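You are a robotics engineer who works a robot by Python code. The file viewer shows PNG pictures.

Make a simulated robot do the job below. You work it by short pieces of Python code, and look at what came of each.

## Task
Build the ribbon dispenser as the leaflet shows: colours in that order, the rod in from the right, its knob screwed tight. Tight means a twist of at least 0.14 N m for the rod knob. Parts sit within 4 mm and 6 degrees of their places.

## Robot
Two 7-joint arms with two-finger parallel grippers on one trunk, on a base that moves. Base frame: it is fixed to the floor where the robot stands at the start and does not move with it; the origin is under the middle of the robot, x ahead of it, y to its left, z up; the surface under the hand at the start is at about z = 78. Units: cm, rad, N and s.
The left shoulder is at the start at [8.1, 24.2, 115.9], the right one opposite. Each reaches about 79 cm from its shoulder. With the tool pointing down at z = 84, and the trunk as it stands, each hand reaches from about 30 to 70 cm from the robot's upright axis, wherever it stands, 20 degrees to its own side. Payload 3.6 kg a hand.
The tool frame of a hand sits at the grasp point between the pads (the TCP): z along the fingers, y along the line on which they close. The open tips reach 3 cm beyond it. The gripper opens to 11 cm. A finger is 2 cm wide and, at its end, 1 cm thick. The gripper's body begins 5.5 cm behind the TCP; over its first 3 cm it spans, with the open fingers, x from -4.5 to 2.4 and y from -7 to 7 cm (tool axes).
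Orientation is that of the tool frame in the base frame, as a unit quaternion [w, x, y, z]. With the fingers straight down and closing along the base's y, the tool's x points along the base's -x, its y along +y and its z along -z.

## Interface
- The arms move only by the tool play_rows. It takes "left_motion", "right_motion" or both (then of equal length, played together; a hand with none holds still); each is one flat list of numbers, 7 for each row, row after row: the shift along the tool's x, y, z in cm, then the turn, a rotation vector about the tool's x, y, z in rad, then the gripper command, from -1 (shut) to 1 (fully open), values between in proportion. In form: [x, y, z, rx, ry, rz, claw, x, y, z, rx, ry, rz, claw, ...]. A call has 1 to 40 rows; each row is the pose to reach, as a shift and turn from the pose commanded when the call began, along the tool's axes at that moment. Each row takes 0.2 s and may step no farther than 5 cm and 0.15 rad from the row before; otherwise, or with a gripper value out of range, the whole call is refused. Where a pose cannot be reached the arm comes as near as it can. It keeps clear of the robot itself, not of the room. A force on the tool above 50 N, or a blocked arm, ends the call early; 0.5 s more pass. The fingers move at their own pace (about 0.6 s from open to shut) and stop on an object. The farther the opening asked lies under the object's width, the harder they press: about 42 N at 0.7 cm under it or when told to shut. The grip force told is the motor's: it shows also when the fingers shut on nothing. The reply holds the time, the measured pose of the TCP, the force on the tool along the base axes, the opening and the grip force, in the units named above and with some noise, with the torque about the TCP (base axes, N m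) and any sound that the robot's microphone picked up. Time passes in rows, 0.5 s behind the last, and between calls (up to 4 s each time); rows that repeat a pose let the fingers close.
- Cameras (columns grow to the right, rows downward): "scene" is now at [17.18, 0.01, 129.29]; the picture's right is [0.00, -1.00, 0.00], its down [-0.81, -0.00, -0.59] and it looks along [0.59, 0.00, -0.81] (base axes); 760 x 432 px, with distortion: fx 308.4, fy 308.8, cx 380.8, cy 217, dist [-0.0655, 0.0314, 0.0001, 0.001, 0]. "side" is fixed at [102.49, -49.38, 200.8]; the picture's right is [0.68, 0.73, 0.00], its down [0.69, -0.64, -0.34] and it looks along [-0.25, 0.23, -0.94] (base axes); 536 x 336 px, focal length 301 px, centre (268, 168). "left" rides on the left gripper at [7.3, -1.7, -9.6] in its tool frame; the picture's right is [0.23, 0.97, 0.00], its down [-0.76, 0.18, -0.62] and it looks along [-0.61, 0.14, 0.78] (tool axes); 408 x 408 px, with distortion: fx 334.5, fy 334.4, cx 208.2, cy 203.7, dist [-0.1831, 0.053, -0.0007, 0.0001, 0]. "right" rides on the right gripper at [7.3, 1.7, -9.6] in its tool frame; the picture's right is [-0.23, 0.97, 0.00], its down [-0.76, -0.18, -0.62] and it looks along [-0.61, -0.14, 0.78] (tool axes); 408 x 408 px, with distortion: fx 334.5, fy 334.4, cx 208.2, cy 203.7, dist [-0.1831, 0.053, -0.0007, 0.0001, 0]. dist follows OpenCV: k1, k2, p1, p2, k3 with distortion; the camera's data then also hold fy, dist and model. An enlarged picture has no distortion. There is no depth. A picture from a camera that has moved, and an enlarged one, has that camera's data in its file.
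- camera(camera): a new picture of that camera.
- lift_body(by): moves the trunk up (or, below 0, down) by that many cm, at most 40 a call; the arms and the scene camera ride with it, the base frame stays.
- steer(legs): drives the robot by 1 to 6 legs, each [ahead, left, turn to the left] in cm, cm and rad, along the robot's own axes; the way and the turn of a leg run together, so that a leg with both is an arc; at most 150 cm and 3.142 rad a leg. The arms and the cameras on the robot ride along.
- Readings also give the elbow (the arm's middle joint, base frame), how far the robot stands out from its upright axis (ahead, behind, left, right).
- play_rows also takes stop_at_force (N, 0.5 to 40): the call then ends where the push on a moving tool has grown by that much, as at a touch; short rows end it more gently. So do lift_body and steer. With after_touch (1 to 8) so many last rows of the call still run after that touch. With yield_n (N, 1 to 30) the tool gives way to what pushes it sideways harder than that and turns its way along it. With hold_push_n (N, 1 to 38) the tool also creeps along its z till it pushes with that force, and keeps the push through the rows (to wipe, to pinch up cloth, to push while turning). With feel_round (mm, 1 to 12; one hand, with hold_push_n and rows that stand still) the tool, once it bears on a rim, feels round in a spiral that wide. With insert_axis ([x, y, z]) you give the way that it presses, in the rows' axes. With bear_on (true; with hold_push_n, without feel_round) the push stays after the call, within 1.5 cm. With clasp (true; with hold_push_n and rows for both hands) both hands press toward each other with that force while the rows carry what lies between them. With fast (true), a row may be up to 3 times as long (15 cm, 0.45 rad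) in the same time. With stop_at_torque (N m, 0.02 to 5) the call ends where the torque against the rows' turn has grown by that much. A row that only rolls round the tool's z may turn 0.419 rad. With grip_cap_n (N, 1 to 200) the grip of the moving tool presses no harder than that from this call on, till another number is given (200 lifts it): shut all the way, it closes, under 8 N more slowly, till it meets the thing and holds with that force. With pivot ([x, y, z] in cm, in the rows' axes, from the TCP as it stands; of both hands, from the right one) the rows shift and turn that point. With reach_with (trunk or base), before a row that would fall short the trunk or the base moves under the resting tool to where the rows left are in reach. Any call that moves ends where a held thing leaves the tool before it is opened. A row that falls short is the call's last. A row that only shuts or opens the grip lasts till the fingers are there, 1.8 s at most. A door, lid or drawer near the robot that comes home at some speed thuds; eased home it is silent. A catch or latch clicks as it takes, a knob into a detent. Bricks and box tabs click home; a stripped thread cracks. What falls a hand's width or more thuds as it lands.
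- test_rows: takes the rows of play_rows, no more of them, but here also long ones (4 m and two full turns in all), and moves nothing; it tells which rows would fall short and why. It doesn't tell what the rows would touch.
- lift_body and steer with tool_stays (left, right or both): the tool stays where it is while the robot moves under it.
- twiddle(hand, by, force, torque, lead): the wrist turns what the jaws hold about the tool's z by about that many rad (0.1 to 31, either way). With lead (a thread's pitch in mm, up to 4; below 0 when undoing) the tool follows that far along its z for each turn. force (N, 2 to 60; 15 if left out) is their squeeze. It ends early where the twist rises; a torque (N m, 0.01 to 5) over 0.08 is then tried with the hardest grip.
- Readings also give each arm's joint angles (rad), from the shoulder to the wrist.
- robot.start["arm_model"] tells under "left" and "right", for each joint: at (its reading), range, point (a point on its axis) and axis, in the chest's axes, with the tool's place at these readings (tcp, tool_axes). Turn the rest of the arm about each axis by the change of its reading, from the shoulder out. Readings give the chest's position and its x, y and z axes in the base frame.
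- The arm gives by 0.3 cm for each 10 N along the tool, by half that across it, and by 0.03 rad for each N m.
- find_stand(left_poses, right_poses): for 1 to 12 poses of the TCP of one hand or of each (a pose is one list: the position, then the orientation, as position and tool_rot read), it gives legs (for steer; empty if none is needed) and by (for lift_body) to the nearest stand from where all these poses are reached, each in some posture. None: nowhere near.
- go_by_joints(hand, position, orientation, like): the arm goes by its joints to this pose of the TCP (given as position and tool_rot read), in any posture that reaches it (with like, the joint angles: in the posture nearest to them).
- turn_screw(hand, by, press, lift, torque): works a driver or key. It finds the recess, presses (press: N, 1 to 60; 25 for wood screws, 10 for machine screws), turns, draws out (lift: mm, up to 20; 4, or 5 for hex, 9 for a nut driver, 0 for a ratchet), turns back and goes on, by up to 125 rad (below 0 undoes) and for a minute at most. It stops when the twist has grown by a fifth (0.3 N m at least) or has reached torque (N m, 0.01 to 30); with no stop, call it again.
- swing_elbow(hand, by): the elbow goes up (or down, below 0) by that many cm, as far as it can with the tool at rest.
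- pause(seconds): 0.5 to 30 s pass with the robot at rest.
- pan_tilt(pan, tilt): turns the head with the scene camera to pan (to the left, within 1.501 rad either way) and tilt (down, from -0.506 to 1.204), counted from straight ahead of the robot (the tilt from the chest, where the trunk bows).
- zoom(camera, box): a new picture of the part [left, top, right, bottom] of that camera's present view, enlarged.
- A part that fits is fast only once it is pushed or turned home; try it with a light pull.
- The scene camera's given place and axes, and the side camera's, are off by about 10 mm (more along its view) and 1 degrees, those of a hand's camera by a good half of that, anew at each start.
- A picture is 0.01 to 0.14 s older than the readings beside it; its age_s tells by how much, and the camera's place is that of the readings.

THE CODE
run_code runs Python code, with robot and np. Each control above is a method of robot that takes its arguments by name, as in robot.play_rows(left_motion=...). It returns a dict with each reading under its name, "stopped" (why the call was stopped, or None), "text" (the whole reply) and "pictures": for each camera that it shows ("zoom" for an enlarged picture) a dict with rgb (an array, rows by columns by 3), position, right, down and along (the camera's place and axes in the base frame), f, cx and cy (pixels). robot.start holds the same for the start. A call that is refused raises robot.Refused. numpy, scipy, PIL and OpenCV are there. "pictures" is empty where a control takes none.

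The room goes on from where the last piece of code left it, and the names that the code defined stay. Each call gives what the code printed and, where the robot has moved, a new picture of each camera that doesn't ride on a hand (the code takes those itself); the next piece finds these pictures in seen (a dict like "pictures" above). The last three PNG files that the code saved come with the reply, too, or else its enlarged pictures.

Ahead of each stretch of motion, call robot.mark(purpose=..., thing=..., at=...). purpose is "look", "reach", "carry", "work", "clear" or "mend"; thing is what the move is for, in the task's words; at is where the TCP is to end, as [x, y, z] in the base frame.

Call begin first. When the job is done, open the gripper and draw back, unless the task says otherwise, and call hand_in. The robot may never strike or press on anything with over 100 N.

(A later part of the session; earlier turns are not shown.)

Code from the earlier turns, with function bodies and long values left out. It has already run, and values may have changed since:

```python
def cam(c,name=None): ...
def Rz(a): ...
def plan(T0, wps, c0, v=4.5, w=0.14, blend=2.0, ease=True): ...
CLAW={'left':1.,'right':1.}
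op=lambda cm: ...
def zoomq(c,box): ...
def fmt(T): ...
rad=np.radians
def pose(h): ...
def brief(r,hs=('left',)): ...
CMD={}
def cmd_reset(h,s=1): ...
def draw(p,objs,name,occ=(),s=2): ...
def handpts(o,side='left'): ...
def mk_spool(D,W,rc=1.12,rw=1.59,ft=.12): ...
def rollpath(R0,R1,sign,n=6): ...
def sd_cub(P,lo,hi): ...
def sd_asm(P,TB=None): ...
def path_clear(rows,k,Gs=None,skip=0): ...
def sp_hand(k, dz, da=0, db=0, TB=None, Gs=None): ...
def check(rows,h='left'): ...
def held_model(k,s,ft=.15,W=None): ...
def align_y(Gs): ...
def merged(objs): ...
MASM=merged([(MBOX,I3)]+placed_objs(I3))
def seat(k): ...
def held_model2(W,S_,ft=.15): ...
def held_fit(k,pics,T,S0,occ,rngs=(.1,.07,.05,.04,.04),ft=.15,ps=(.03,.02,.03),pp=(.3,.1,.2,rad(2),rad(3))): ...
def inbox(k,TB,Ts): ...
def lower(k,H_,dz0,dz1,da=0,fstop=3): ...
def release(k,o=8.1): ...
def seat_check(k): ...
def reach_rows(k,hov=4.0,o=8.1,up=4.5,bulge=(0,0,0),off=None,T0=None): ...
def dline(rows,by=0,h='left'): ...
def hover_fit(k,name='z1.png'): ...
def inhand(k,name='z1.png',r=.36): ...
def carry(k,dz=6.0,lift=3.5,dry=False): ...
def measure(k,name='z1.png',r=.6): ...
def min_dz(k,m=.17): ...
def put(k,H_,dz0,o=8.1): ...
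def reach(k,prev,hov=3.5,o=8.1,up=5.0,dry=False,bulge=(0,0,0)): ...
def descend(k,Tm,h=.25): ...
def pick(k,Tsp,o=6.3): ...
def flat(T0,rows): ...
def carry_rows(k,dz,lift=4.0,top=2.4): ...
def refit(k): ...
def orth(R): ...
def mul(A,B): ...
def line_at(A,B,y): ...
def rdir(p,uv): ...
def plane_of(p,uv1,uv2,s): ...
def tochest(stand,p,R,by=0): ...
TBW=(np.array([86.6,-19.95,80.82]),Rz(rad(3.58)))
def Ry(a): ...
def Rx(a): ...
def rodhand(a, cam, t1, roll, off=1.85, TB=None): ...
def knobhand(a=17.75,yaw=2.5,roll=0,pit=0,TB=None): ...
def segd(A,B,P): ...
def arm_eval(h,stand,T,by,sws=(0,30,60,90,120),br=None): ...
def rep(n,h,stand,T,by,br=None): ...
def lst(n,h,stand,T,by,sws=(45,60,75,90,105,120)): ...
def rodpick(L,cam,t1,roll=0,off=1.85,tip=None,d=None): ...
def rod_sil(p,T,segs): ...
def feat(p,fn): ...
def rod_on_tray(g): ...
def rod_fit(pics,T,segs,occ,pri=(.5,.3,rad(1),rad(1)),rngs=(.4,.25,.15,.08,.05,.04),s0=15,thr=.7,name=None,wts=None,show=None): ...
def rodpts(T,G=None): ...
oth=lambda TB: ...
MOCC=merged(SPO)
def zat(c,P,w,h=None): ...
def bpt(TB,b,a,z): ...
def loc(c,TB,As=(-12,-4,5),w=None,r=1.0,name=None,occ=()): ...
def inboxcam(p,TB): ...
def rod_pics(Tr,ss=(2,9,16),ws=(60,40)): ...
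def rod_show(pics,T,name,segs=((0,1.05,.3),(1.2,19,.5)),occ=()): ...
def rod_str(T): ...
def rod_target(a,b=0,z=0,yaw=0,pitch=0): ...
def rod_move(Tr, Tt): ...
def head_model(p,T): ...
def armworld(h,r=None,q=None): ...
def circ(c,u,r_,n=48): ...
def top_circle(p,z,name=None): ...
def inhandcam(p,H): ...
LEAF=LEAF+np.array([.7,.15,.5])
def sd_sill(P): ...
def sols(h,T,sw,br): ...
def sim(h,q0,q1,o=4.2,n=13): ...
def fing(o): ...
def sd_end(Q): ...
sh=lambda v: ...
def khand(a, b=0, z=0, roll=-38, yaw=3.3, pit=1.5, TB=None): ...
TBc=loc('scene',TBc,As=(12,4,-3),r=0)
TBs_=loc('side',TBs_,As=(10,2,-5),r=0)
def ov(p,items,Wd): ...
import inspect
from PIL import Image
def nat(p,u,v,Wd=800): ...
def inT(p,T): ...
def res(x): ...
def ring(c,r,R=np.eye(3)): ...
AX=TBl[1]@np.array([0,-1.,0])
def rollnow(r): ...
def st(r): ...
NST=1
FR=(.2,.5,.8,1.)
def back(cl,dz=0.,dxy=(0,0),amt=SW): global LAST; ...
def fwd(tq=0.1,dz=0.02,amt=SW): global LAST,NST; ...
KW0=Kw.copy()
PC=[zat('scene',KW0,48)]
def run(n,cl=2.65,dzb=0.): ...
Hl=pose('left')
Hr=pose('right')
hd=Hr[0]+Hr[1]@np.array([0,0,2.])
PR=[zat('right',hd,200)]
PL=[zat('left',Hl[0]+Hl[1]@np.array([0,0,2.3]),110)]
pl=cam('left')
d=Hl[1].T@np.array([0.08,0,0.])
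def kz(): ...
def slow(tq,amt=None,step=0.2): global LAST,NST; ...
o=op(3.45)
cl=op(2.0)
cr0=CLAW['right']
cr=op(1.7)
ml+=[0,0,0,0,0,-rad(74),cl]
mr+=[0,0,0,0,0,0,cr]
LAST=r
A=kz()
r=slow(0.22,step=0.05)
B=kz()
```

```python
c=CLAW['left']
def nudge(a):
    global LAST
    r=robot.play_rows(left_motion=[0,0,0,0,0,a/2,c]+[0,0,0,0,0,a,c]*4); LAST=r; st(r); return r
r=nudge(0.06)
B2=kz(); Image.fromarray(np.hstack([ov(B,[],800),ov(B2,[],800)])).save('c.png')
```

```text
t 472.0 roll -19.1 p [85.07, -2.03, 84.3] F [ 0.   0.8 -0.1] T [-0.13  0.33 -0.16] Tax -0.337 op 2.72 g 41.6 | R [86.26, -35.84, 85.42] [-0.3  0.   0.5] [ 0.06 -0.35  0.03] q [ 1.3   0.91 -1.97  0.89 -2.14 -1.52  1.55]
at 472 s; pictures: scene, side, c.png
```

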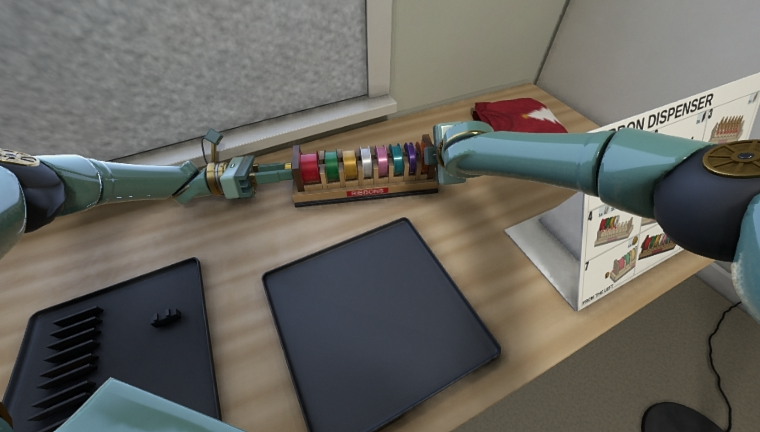

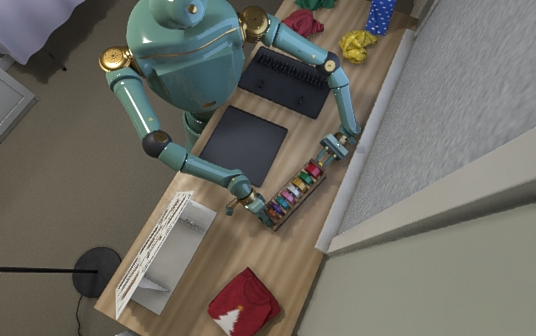

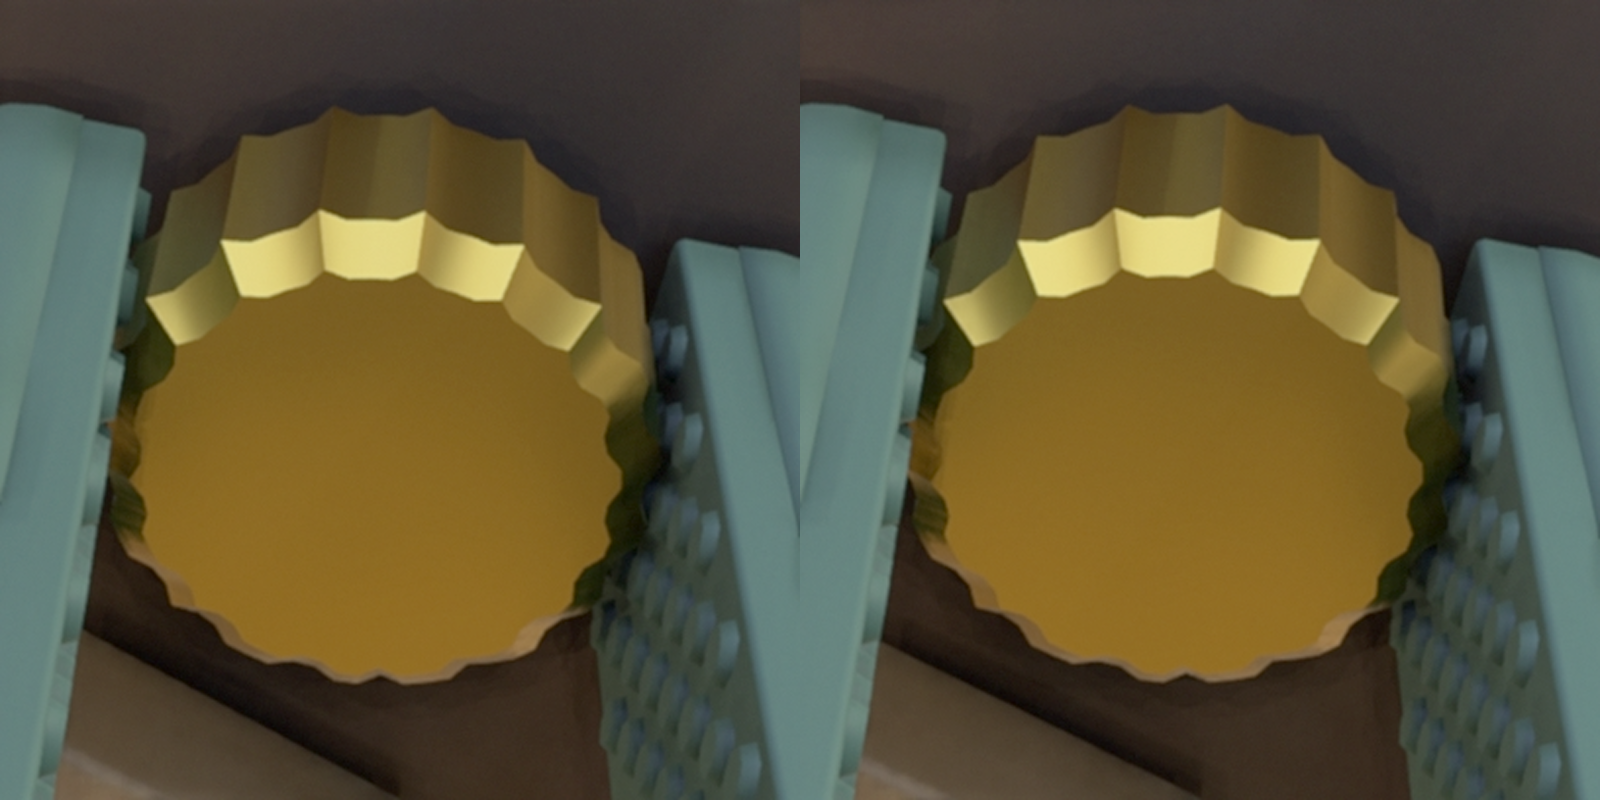

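```python
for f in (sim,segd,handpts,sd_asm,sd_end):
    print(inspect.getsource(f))
print(LEAF)
cmd_reset('left'); cmd_reset('right'); TL=CMD['left']; TR=CMD['right']; print(fmt(TL),fmt(TR)); print(TR[1])
```

```text
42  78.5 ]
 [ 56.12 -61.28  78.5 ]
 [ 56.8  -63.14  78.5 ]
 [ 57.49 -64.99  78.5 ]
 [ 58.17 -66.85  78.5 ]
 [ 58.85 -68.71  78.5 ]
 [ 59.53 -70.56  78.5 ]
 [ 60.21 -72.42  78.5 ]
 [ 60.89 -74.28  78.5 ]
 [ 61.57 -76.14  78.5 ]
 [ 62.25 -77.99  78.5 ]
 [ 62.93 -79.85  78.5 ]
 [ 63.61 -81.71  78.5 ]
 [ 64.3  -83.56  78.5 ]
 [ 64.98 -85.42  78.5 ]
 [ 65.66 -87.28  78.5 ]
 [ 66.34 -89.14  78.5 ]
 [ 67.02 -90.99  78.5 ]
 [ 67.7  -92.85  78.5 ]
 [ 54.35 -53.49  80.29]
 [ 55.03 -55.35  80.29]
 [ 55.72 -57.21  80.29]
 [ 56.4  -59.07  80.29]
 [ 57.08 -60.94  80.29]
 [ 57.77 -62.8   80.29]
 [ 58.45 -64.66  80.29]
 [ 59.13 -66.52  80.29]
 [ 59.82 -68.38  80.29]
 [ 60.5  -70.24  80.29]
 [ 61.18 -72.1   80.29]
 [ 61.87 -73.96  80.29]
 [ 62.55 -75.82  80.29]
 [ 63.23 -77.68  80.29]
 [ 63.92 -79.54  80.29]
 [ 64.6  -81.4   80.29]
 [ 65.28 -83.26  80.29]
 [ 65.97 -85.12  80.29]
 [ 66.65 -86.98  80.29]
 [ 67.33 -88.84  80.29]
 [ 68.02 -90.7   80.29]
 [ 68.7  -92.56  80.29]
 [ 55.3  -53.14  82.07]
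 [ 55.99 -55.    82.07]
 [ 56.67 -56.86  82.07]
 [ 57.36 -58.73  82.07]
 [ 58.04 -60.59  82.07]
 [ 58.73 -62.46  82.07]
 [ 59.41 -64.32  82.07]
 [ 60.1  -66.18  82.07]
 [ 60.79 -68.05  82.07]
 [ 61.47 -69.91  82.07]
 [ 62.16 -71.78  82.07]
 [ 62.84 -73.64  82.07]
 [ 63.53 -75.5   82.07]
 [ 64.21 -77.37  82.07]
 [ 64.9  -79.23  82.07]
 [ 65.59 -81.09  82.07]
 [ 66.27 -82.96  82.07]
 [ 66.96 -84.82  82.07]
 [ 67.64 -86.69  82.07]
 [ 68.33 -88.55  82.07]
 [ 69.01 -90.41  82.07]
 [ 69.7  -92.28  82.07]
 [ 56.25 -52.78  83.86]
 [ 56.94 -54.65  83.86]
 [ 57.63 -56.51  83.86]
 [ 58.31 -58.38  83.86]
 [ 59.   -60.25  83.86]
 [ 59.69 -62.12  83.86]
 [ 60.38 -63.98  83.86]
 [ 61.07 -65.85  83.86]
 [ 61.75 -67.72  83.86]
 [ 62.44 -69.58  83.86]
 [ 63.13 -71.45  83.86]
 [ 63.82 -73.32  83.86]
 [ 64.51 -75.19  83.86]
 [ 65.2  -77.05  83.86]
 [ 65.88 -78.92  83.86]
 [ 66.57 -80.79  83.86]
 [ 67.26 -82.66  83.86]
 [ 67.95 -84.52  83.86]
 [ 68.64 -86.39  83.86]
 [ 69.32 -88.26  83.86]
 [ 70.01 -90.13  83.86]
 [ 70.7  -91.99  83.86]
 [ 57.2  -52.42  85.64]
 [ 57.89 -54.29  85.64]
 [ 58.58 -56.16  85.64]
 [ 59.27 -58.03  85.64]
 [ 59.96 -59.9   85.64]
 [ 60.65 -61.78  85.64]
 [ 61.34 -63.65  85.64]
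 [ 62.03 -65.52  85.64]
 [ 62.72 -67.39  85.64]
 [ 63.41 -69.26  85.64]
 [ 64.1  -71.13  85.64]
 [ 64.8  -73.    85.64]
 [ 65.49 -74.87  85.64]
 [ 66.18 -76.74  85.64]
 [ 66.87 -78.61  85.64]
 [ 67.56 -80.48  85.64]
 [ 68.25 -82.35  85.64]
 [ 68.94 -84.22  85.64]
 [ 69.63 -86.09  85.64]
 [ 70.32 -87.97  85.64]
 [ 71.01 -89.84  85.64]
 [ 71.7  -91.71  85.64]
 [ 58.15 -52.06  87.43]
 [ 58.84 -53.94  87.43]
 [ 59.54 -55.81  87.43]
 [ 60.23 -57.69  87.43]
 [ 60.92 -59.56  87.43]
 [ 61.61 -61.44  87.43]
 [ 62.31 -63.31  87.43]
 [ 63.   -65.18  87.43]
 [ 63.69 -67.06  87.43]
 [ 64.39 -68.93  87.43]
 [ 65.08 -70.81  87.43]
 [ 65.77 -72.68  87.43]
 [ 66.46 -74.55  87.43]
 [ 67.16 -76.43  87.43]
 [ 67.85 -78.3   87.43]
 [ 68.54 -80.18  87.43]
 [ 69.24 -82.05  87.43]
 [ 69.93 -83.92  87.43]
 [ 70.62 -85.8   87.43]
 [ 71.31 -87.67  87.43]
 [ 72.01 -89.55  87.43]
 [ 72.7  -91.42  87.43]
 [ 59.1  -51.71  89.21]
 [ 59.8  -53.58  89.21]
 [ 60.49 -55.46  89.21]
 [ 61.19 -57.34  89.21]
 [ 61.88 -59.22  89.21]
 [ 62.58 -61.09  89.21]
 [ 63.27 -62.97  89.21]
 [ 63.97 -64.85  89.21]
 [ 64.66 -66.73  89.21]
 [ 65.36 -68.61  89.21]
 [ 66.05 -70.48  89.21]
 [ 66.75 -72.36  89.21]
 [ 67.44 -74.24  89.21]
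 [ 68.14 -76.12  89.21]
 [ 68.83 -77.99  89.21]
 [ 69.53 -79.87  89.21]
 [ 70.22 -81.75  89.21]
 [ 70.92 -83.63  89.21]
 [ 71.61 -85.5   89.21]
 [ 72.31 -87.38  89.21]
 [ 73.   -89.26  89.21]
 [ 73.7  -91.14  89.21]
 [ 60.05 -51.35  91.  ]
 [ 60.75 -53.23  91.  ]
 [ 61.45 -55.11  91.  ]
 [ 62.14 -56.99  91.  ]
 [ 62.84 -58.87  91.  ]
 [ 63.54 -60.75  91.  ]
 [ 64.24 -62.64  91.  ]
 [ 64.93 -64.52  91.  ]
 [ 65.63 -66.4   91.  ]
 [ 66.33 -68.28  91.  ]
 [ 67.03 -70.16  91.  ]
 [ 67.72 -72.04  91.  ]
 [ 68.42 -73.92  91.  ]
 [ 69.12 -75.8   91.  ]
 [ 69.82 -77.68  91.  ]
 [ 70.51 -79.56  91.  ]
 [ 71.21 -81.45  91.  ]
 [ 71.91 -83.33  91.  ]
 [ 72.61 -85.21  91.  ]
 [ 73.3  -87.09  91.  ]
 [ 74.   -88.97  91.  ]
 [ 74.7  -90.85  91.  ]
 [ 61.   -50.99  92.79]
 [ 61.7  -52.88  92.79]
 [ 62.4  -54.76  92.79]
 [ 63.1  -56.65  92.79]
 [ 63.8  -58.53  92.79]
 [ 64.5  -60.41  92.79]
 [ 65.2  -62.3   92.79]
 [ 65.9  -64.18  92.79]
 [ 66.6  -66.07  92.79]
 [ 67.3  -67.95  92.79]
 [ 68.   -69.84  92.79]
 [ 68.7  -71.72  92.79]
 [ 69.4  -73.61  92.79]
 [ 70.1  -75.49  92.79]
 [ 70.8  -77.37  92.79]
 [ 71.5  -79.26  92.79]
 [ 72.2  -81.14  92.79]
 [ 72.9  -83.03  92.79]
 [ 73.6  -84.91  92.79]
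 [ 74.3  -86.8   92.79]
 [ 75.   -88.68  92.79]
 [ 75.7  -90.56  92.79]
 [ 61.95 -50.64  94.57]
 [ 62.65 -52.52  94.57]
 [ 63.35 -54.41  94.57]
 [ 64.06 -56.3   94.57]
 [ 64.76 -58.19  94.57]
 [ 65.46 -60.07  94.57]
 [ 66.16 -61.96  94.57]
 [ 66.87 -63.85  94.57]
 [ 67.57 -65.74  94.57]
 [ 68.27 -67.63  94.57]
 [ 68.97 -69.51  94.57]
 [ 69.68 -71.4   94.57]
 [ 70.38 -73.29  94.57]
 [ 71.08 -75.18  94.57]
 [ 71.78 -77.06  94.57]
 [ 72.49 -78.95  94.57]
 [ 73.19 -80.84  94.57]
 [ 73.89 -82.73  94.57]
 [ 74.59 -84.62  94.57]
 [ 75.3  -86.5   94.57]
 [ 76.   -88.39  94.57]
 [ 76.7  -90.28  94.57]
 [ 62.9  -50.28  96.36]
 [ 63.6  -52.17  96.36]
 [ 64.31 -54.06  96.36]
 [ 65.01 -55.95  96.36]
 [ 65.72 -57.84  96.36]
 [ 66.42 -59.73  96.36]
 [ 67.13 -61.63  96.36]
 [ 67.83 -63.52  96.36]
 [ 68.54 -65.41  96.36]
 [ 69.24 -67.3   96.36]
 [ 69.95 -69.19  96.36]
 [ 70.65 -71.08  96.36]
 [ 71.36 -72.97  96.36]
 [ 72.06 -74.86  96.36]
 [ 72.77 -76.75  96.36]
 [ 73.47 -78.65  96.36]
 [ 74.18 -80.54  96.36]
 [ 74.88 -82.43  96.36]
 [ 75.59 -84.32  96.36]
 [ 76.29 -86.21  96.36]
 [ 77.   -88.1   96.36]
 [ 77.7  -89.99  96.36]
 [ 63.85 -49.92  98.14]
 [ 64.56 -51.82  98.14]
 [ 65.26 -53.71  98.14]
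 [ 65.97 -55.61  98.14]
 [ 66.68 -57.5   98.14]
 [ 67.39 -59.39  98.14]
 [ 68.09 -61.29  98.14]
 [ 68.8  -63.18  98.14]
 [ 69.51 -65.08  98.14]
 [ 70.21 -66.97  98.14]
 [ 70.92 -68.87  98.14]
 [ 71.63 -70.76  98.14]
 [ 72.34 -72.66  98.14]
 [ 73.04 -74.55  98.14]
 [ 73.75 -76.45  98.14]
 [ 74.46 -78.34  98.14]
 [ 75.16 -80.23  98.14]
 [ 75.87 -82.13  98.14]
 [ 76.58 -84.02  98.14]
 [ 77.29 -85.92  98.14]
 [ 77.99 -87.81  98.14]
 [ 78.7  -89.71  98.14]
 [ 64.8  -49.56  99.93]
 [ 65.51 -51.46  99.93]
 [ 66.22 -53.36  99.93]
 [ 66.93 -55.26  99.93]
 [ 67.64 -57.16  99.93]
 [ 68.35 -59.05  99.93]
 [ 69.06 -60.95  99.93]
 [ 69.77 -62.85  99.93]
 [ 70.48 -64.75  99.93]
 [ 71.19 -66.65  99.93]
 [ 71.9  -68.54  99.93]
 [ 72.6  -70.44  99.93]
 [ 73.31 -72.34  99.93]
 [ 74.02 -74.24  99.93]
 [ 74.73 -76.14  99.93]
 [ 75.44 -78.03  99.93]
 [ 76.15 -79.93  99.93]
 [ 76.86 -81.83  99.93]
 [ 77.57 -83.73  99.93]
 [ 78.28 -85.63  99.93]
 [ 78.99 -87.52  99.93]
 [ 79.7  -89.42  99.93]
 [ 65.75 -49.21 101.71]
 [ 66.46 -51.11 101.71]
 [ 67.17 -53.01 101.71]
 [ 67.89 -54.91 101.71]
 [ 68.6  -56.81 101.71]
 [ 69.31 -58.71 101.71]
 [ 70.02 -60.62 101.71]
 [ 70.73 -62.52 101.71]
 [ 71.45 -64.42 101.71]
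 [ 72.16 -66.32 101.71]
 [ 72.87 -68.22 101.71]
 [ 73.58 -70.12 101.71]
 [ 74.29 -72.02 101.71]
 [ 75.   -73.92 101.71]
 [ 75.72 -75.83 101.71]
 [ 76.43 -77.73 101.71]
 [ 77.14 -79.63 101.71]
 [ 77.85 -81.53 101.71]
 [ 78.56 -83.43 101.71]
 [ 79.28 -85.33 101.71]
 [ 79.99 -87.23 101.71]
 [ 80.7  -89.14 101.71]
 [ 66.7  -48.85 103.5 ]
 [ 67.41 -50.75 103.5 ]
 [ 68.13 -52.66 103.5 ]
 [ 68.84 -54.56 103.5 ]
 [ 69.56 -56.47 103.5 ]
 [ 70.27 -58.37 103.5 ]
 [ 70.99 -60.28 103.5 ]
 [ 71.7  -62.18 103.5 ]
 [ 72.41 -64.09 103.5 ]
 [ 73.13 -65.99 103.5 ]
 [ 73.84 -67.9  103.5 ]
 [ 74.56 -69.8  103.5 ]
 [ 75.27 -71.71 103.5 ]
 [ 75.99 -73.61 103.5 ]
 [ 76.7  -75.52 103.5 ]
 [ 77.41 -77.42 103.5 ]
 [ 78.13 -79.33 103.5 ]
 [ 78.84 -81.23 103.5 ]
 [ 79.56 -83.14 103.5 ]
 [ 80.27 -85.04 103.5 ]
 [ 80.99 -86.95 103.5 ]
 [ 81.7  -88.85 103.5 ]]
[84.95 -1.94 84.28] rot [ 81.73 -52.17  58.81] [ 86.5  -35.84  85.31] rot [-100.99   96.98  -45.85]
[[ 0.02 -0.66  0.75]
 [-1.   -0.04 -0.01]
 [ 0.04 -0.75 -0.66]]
at 472 s; pictures: none, as the robot has not moved
```

```python
from scipy.spatial.distance import cdist
Bv,Av,Zv=TBW[1][:,0],TBW[1][:,1],np.array([0,0,1.])
def lw(b,a,z,roll,o): return (TL[0]+b*Bv+a*Av+z*Zv,TL[1]@Rz(rad(roll)),op(o))
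wl=[lw(-.3,.8,1.0,6,5.5),lw(-1.6,2.2,5,16,6),lw(-9,6,14,19,6)]
rl=plan(TL,wl,op(4.4),v=3.2)
zr=TR[1][:,2]
wr=[(TR[0]-zr*3.5,TR[1],op(3.9)),(np.array([79,-34.4,93.3]),TR[1],op(6)),(np.array([75.,-30.5,98]),TR[1],op(6))]
rr=plan(TR,wr,op(3.3),v=3.2)
rl=[(TL[0],TL[1],op(4.4))]+rl; rr=[(TR[0],TR[1],op(3.3))]+rr
print(len(rl),len(rr))
while len(rr)<len(rl): rr.append(rr[-1])
while len(rl)<len(rr): rl.append(rl[-1])
for h,rows in (('left',rl),('right',rr)):
    for p,R,c in rows:
        o=(c+1)*5.5; P=handpts(o,h)@R.T+p; W=p-21*R[:,2]
        print(h,p.round(1),'o %.1f'%o,'asm %.2f'%sd_end((P-TBW[0])@TBW[1]).min(),'table %.1f'%(P[:,2].min()-77.9),'sill %.1f'%sd_sill(P).min(),'wrist n %.2f z %.1f'%(W[:2]@[.927,.375],W[2]),'leaf %.1f'%cdist(P,LEAF).min())
ML,MR=flat(TL,rl),flat(TR,rr)
print(robot.test_rows(left_motion=ML,right_motion=MR)['text'])
```

```text
9 9
left [85.  -1.9 84.3] o 4.4 asm 0.39 table 1.6 sill 0.7 wrist n 83.91 z 84.7 leaf 49.5
left [84.7 -1.5 84.9] o 5.1 asm 0.87 table 2.3 sill 0.9 wrist n 83.88 z 85.4 leaf 49.4
left [84.  -0.5 87.2] o 5.7 asm 1.97 table 4.7 sill 1.7 wrist n 83.51 z 87.6 leaf 49.3
left [82.8  0.3 89.7] o 6.0 asm 3.20 table 7.3 sill 2.4 wrist n 82.77 z 90.1 leaf 49.0
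left [81.1  1.1 91.8] o 6.0 asm 5.08 table 9.5 sill 4.7 wrist n 81.45 z 92.3 leaf 48.9
left [79.3  1.9 93.9] o 6.0 asm 7.22 table 11.6 sill 7.2 wrist n 80.08 z 94.4 leaf 48.9
left [77.5  2.7 96.1] o 6.0 asm 9.47 table 13.7 sill 9.7 wrist n 78.71 z 96.5 leaf 49.0
left [76.1  3.3 97.6] o 6.0 asm 11.24 table 15.4 sill 11.6 wrist n 77.69 z 98.1 leaf 49.2
left [75.6  3.5 98.3] o 6.0 asm 11.99 table 16.0 sill 12.4 wrist n 77.28 z 98.7 leaf 49.3
right [ 86.5 -35.8  85.3] o 3.3 asm 0.26 table 3.3 sill 17.9 wrist n 52.23 z 99.2 leaf 10.5
right [ 85.4 -35.8  86.2] o 3.5 asm 0.26 table 4.2 sill 18.8 wrist n 51.27 z 100.2 leaf 9.9
right [ 83.4 -35.7  88.2] o 4.1 asm 0.13 table 5.9 sill 20.7 wrist n 49.46 z 102.1 leaf 9.5
right [ 81.6 -35.2  90.3] o 4.9 asm 1.62 table 7.7 sill 22.4 wrist n 47.97 z 104.2 leaf 9.6
right [ 79.8 -34.6  92.3] o 5.6 asm 3.71 table 9.5 sill 24.3 wrist n 46.51 z 106.3 leaf 7.8
right [ 78.2 -33.6  94.3] o 6.0 asm 5.95 table 11.3 sill 26.0 wrist n 45.35 z 108.2 leaf 6.7
right [ 76.6 -32.1  96.1] o 6.0 asm 8.09 table 13.1 sill 27.6 wrist n 44.48 z 110.0 leaf 7.1
right [ 75.5 -30.9  97.5] o 6.0 asm 9.75 table 14.5 sill 28.8 wrist n 43.84 z 111.4 leaf 8.0
right [ 75.  -30.5  98. ] o 6.0 asm 10.42 table 15.0 sill 29.2 wrist n 43.58 z 111.9 leaf 8.5
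every row is in reach
at 472 s; pictures: scene, side
```

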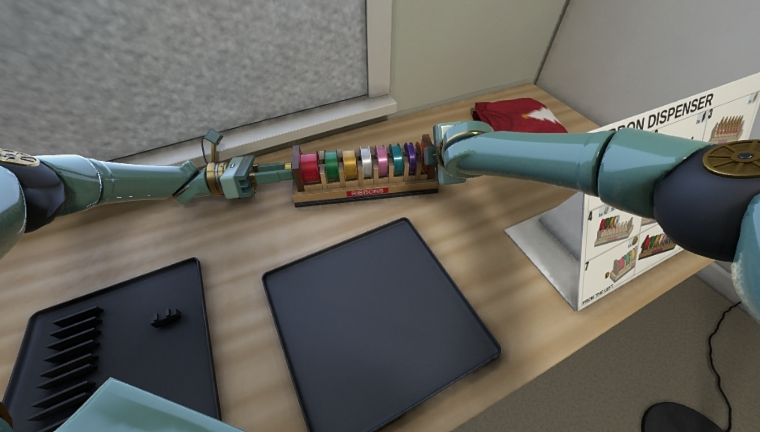

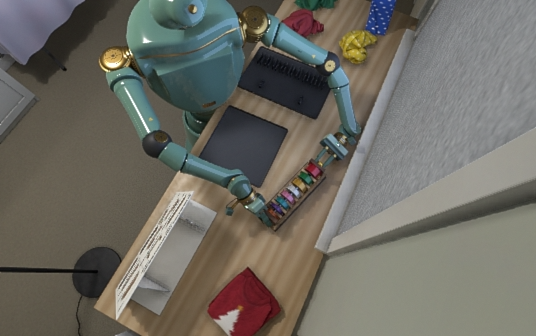

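```python
wl=[lw(-.45,.8,1.0,6,5.5),lw(-1.8,2.2,5,16,6),lw(-9,6,14,19,6)]
rl=[(TL[0],TL[1],op(4.4))]+plan(TL,wl,op(4.4),v=3.2)
wr=[(TR[0]-zr*1.5-Av*.45,TR[1],op(3.6)),(TR[0]-zr*5-Av*.5,TR[1],op(4.4)),(np.array([79,-34.8,93.3]),TR[1],op(6)),(np.array([75.,-30.5,98]),TR[1],op(6))]
rr=[(TR[0],TR[1],op(3.3))]+plan(TR,wr,op(3.3),v=3.2)
while len(rr)<len(rl): rr.append(rr[-1])
while len(rl)<len(rr): rl.append(rl[-1])
print([round(float(sd_end((handpts((c+1)*5.5,'right')@R.T+p-TBW[0])@TBW[1]).min()),2) for p,R,c in rr])
robot.mark(purpose='clear',thing='rod knob and rod',at=[float(x) for x in rl[-1][0]])
r=robot.play_rows(left_motion=flat(TL,rl),right_motion=flat(TR,rr)); LAST=r; brief(r,('left','right')); print(r['stopped'])
CLAW['left']=CLAW['right']=op(6); cmd_reset('left'); cmd_reset('right')
Image.fromarray(ov(zat('scene',bpt(TBW,0,0,2),180),[],1600)).save('a.png')
Image.fromarray(ov(zat('side',bpt(TBW,0,0,2),130),[],1400)).save('b.png')
Image.fromarray(np.hstack([ov(cam('left'),[],816),ov(cam('right'),[],816)])).save('c.png')
```

```text
[0.26, 0.59, 0.73, 1.83, 3.84, 6.02, 8.13, 9.76, 10.42]
left t 474.5 p [75.41  3.26 98.19] F [0.5, -0.3, 0.4] T [0.01, 0.01, -0.08] open 6.02 g 0.0 elb [50.39, 33.19, 112.4] q [ 1.64  1.54 -1.95  1.72 -2.58 -1.14  1.28]
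right t 474.5 p [ 74.96 -30.45  98.06] F [-0.2, 1.1, 0.4] T [-0.01, 0.01, 0.01] open 5.97 g 0.1 elb [46.02, -52.66, 122.01] q [ 2.06  0.16 -2.01  1.74  1.17 -1.12  0.3 ]
None
at 475 s; pictures: scene, side, a.png, b.png, c.png
```

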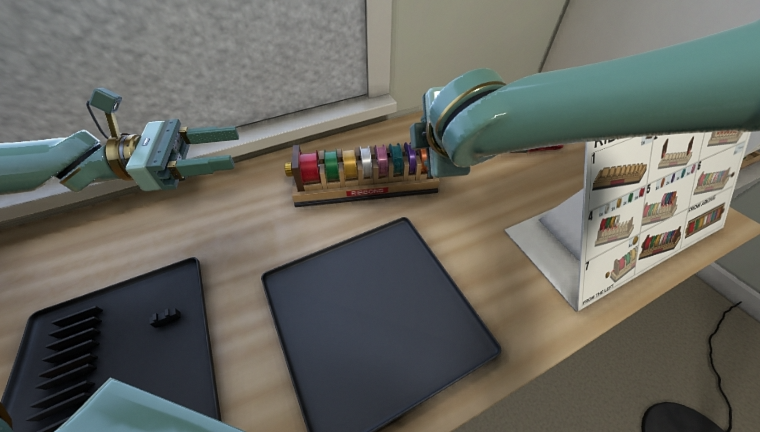

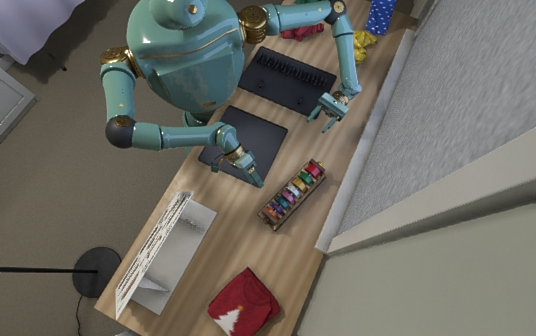

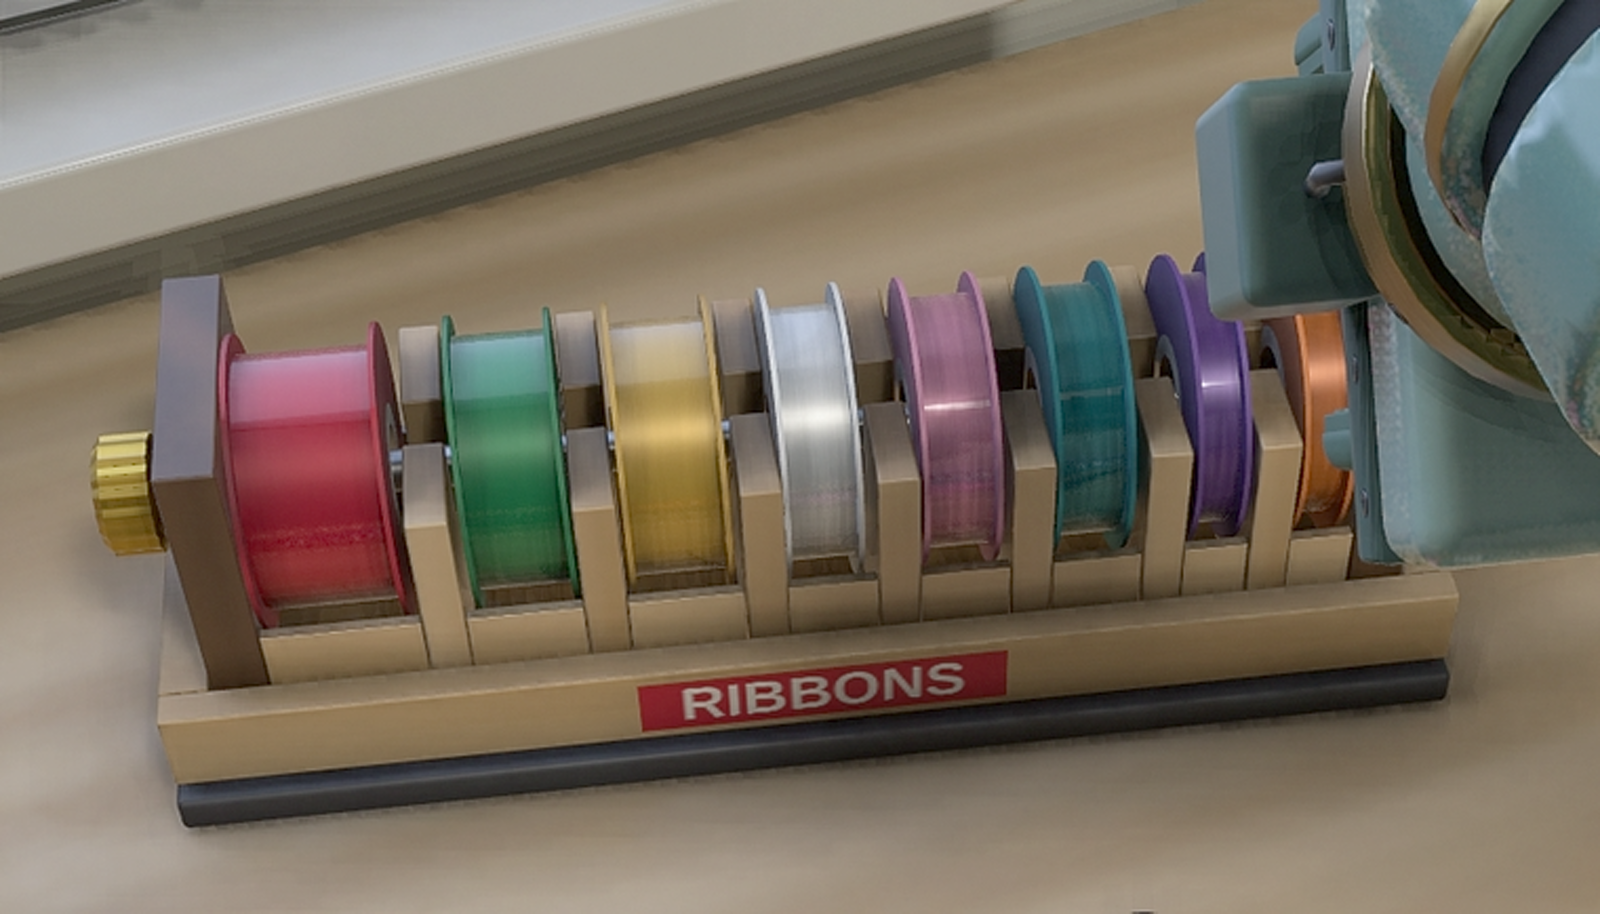

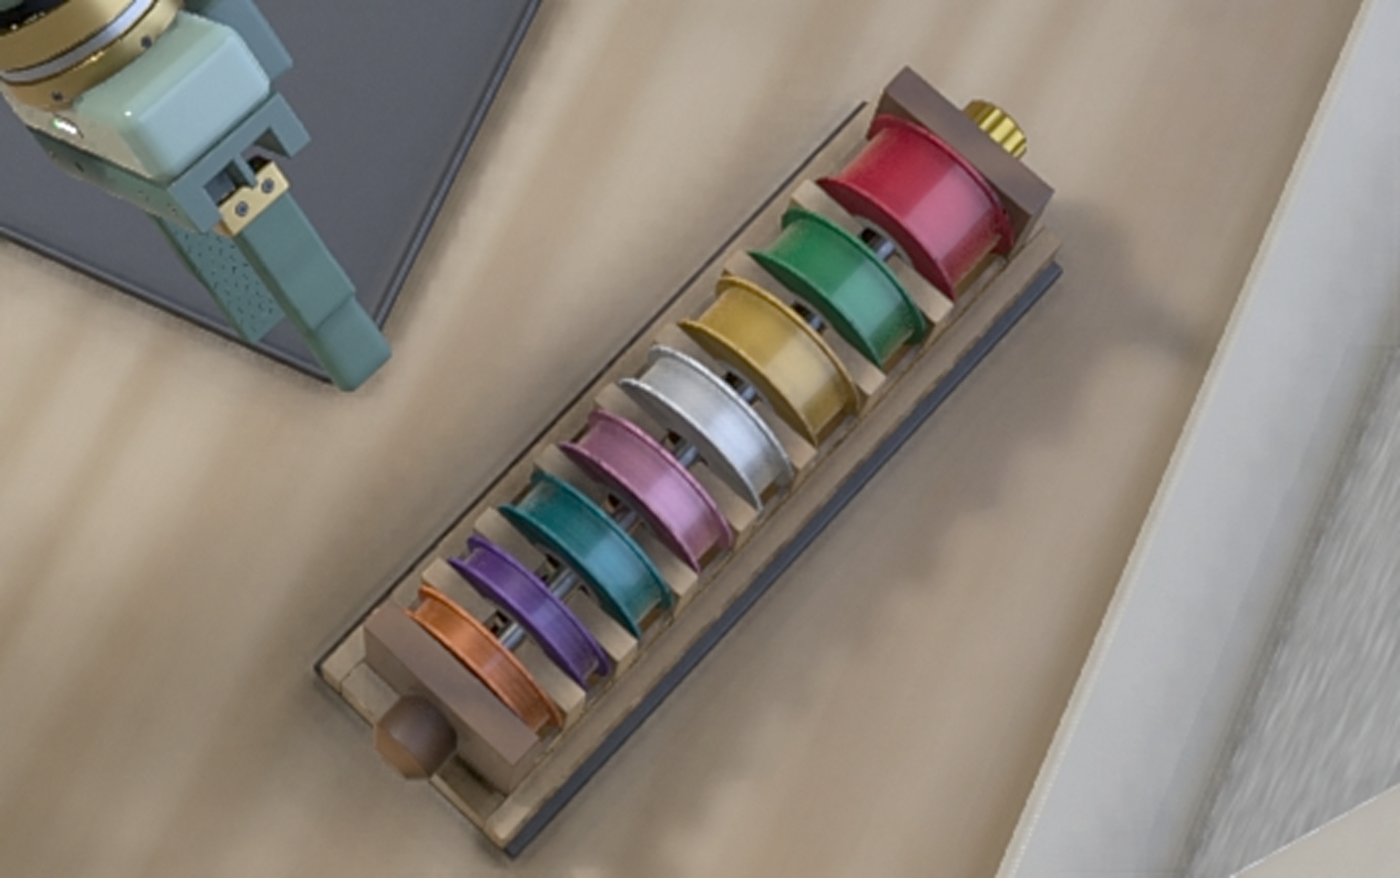

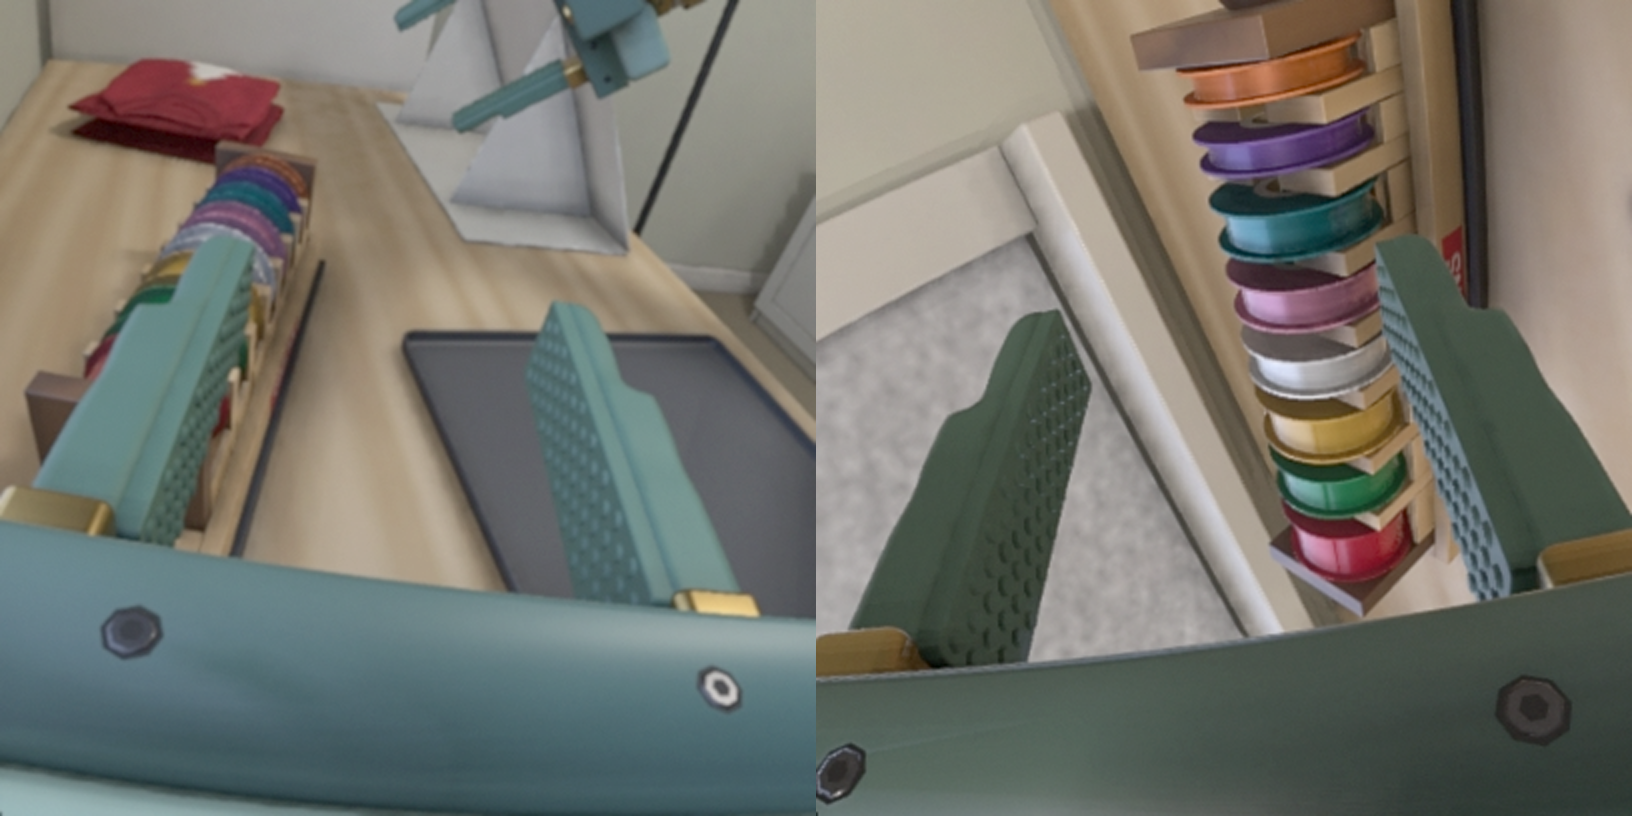

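```python
TBf=loc('scene',TBc,As=(-4,4,11),r=0); TBg=loc('side',TBs_,As=(-12,-4,4,11),r=0)
p1=zat('scene',bpt(TBf,0,11,3),80); draw(p1,[(MASM,TBf)],'a.png',occ=[(MOCC,TBf)],s=2)
p2=zat('side',bpt(TBg,0,-13,3),50)
th=np.linspace(0,2*np.pi,60)
def rg(a,r_): return np.array([bpt(TBg,r_*np.cos(t),a,3.1+r_*np.sin(t)) for t in th])
pl_=np.array([bpt(TBg,b,a,6.5) for b in np.linspace(-3.6,3.6,40) for a in (-14.5,-13.1)])
Image.fromarray(ov(p2,[(pl_,(0,255,255)),(rg(-14.5,0.6),(255,0,255))],1300)).save('b.png')
Image.fromarray(ov(zoomq('scene',[575,130,760,315]),[],1400)).save('c.png')
```

```text
fit 0 n 3508 med 0.015 shift [ 0.02  0.   -0.04] rot [0.05 0.01 0.01]
scene [ 86.3  -19.82  80.89] rot [0.14 0.23 3.56]
 fit 0 n 4814 med 0.020 shift [-0.02  0.02 -0.06] rot [-0.05 -0.01  0.03]
side [ 86.72 -19.92  81.63] rot [-0.53  0.04  3.86]
at 475 s; pictures: a.png, b.png, c.png
```

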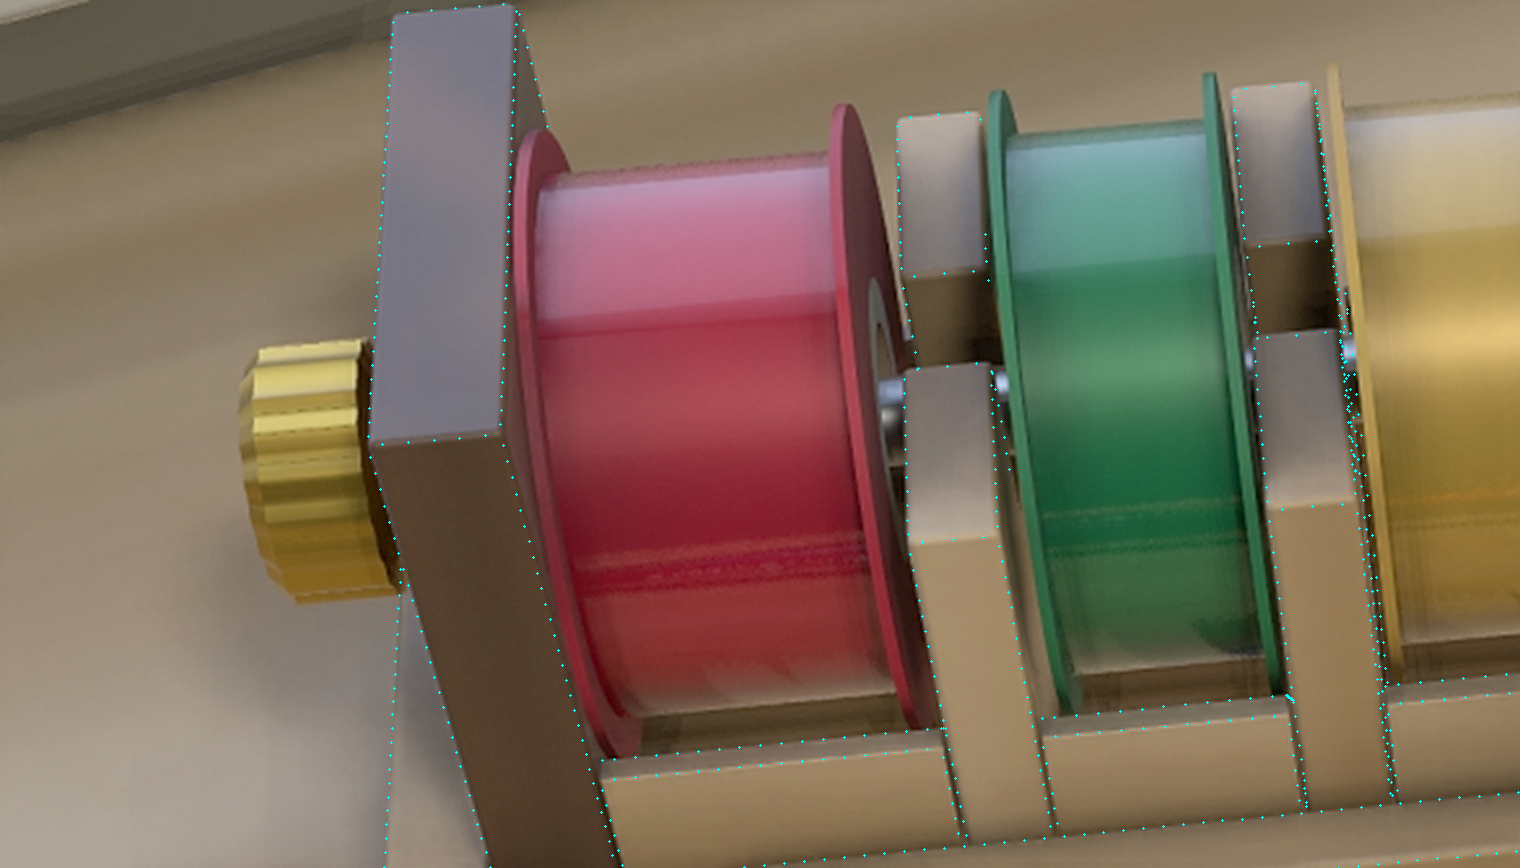

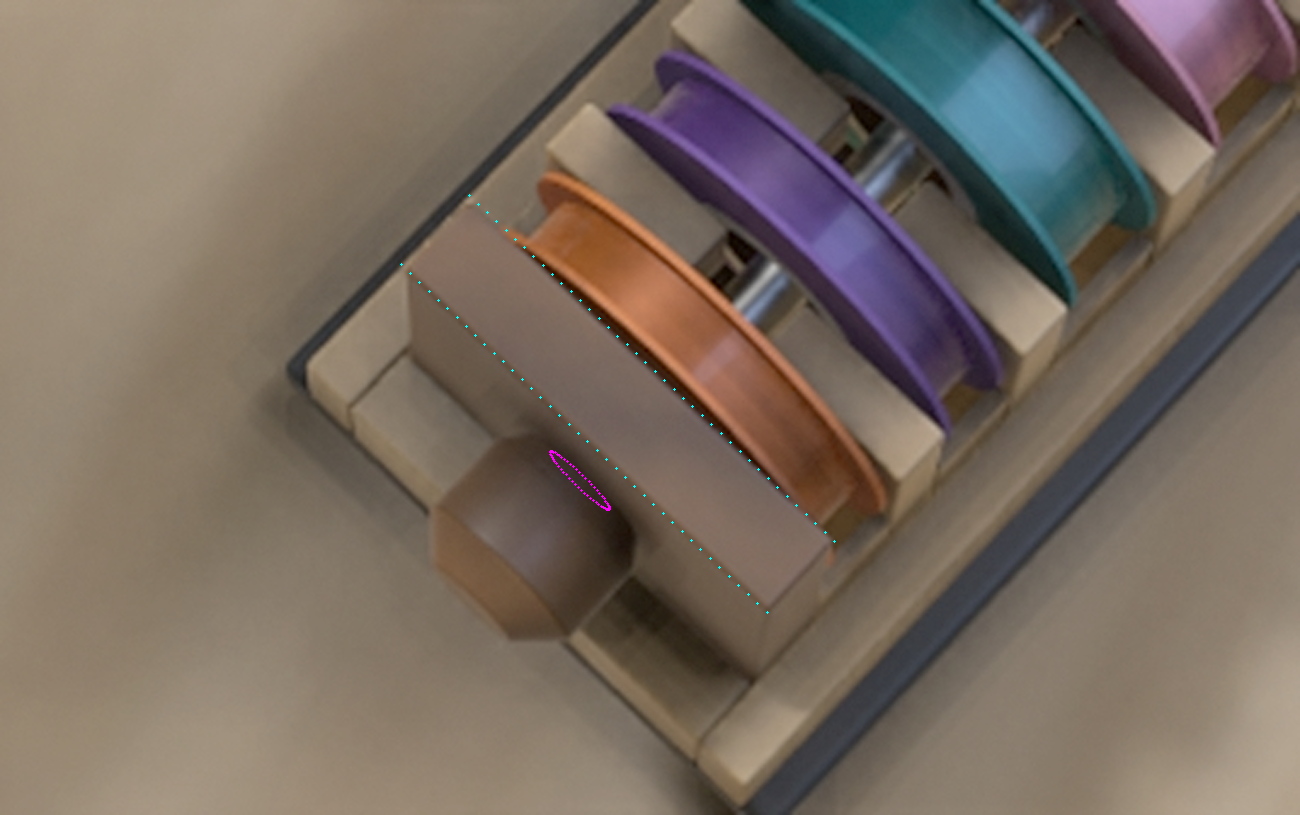

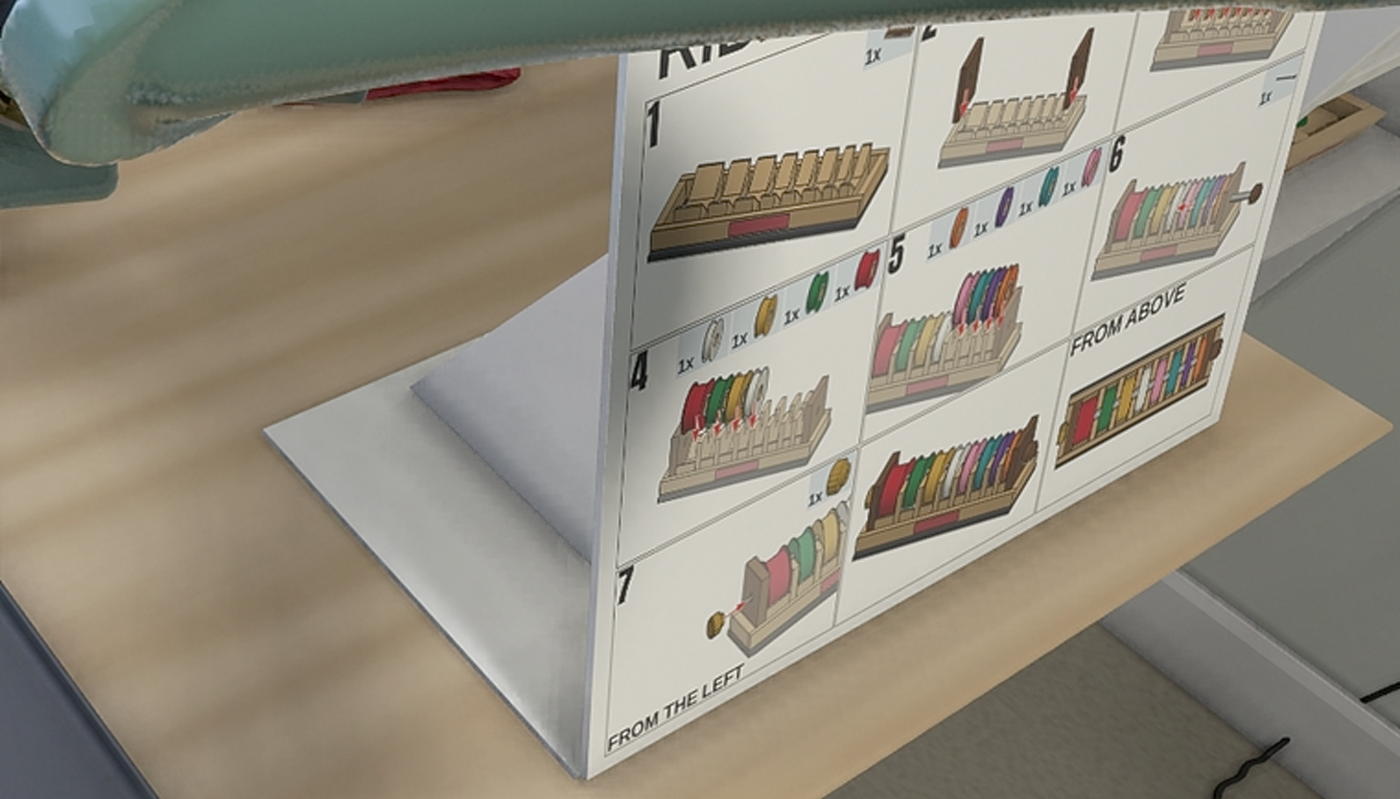

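```python
def rgT(TB,a,r_): return np.array([bpt(TB,r_*np.cos(t),a,3.05+r_*np.sin(t)) for t in th])
p1=zat('scene',bpt(TBf,0,15,3),44); p2=zat('side',bpt(TBg,0,15,3),30)
it=lambda TB:[(rgT(TB,16.3,1.42),(255,0,0)),(rgT(TB,15.1,1.42),(0,0,255))]
Image.fromarray(ov(p1,it(TBf),1300)).save('a.png'); Image.fromarray(ov(p2,it(TBg),1000)).save('b.png')
```

```text
at 475 s; pictures: a.png, b.png
```

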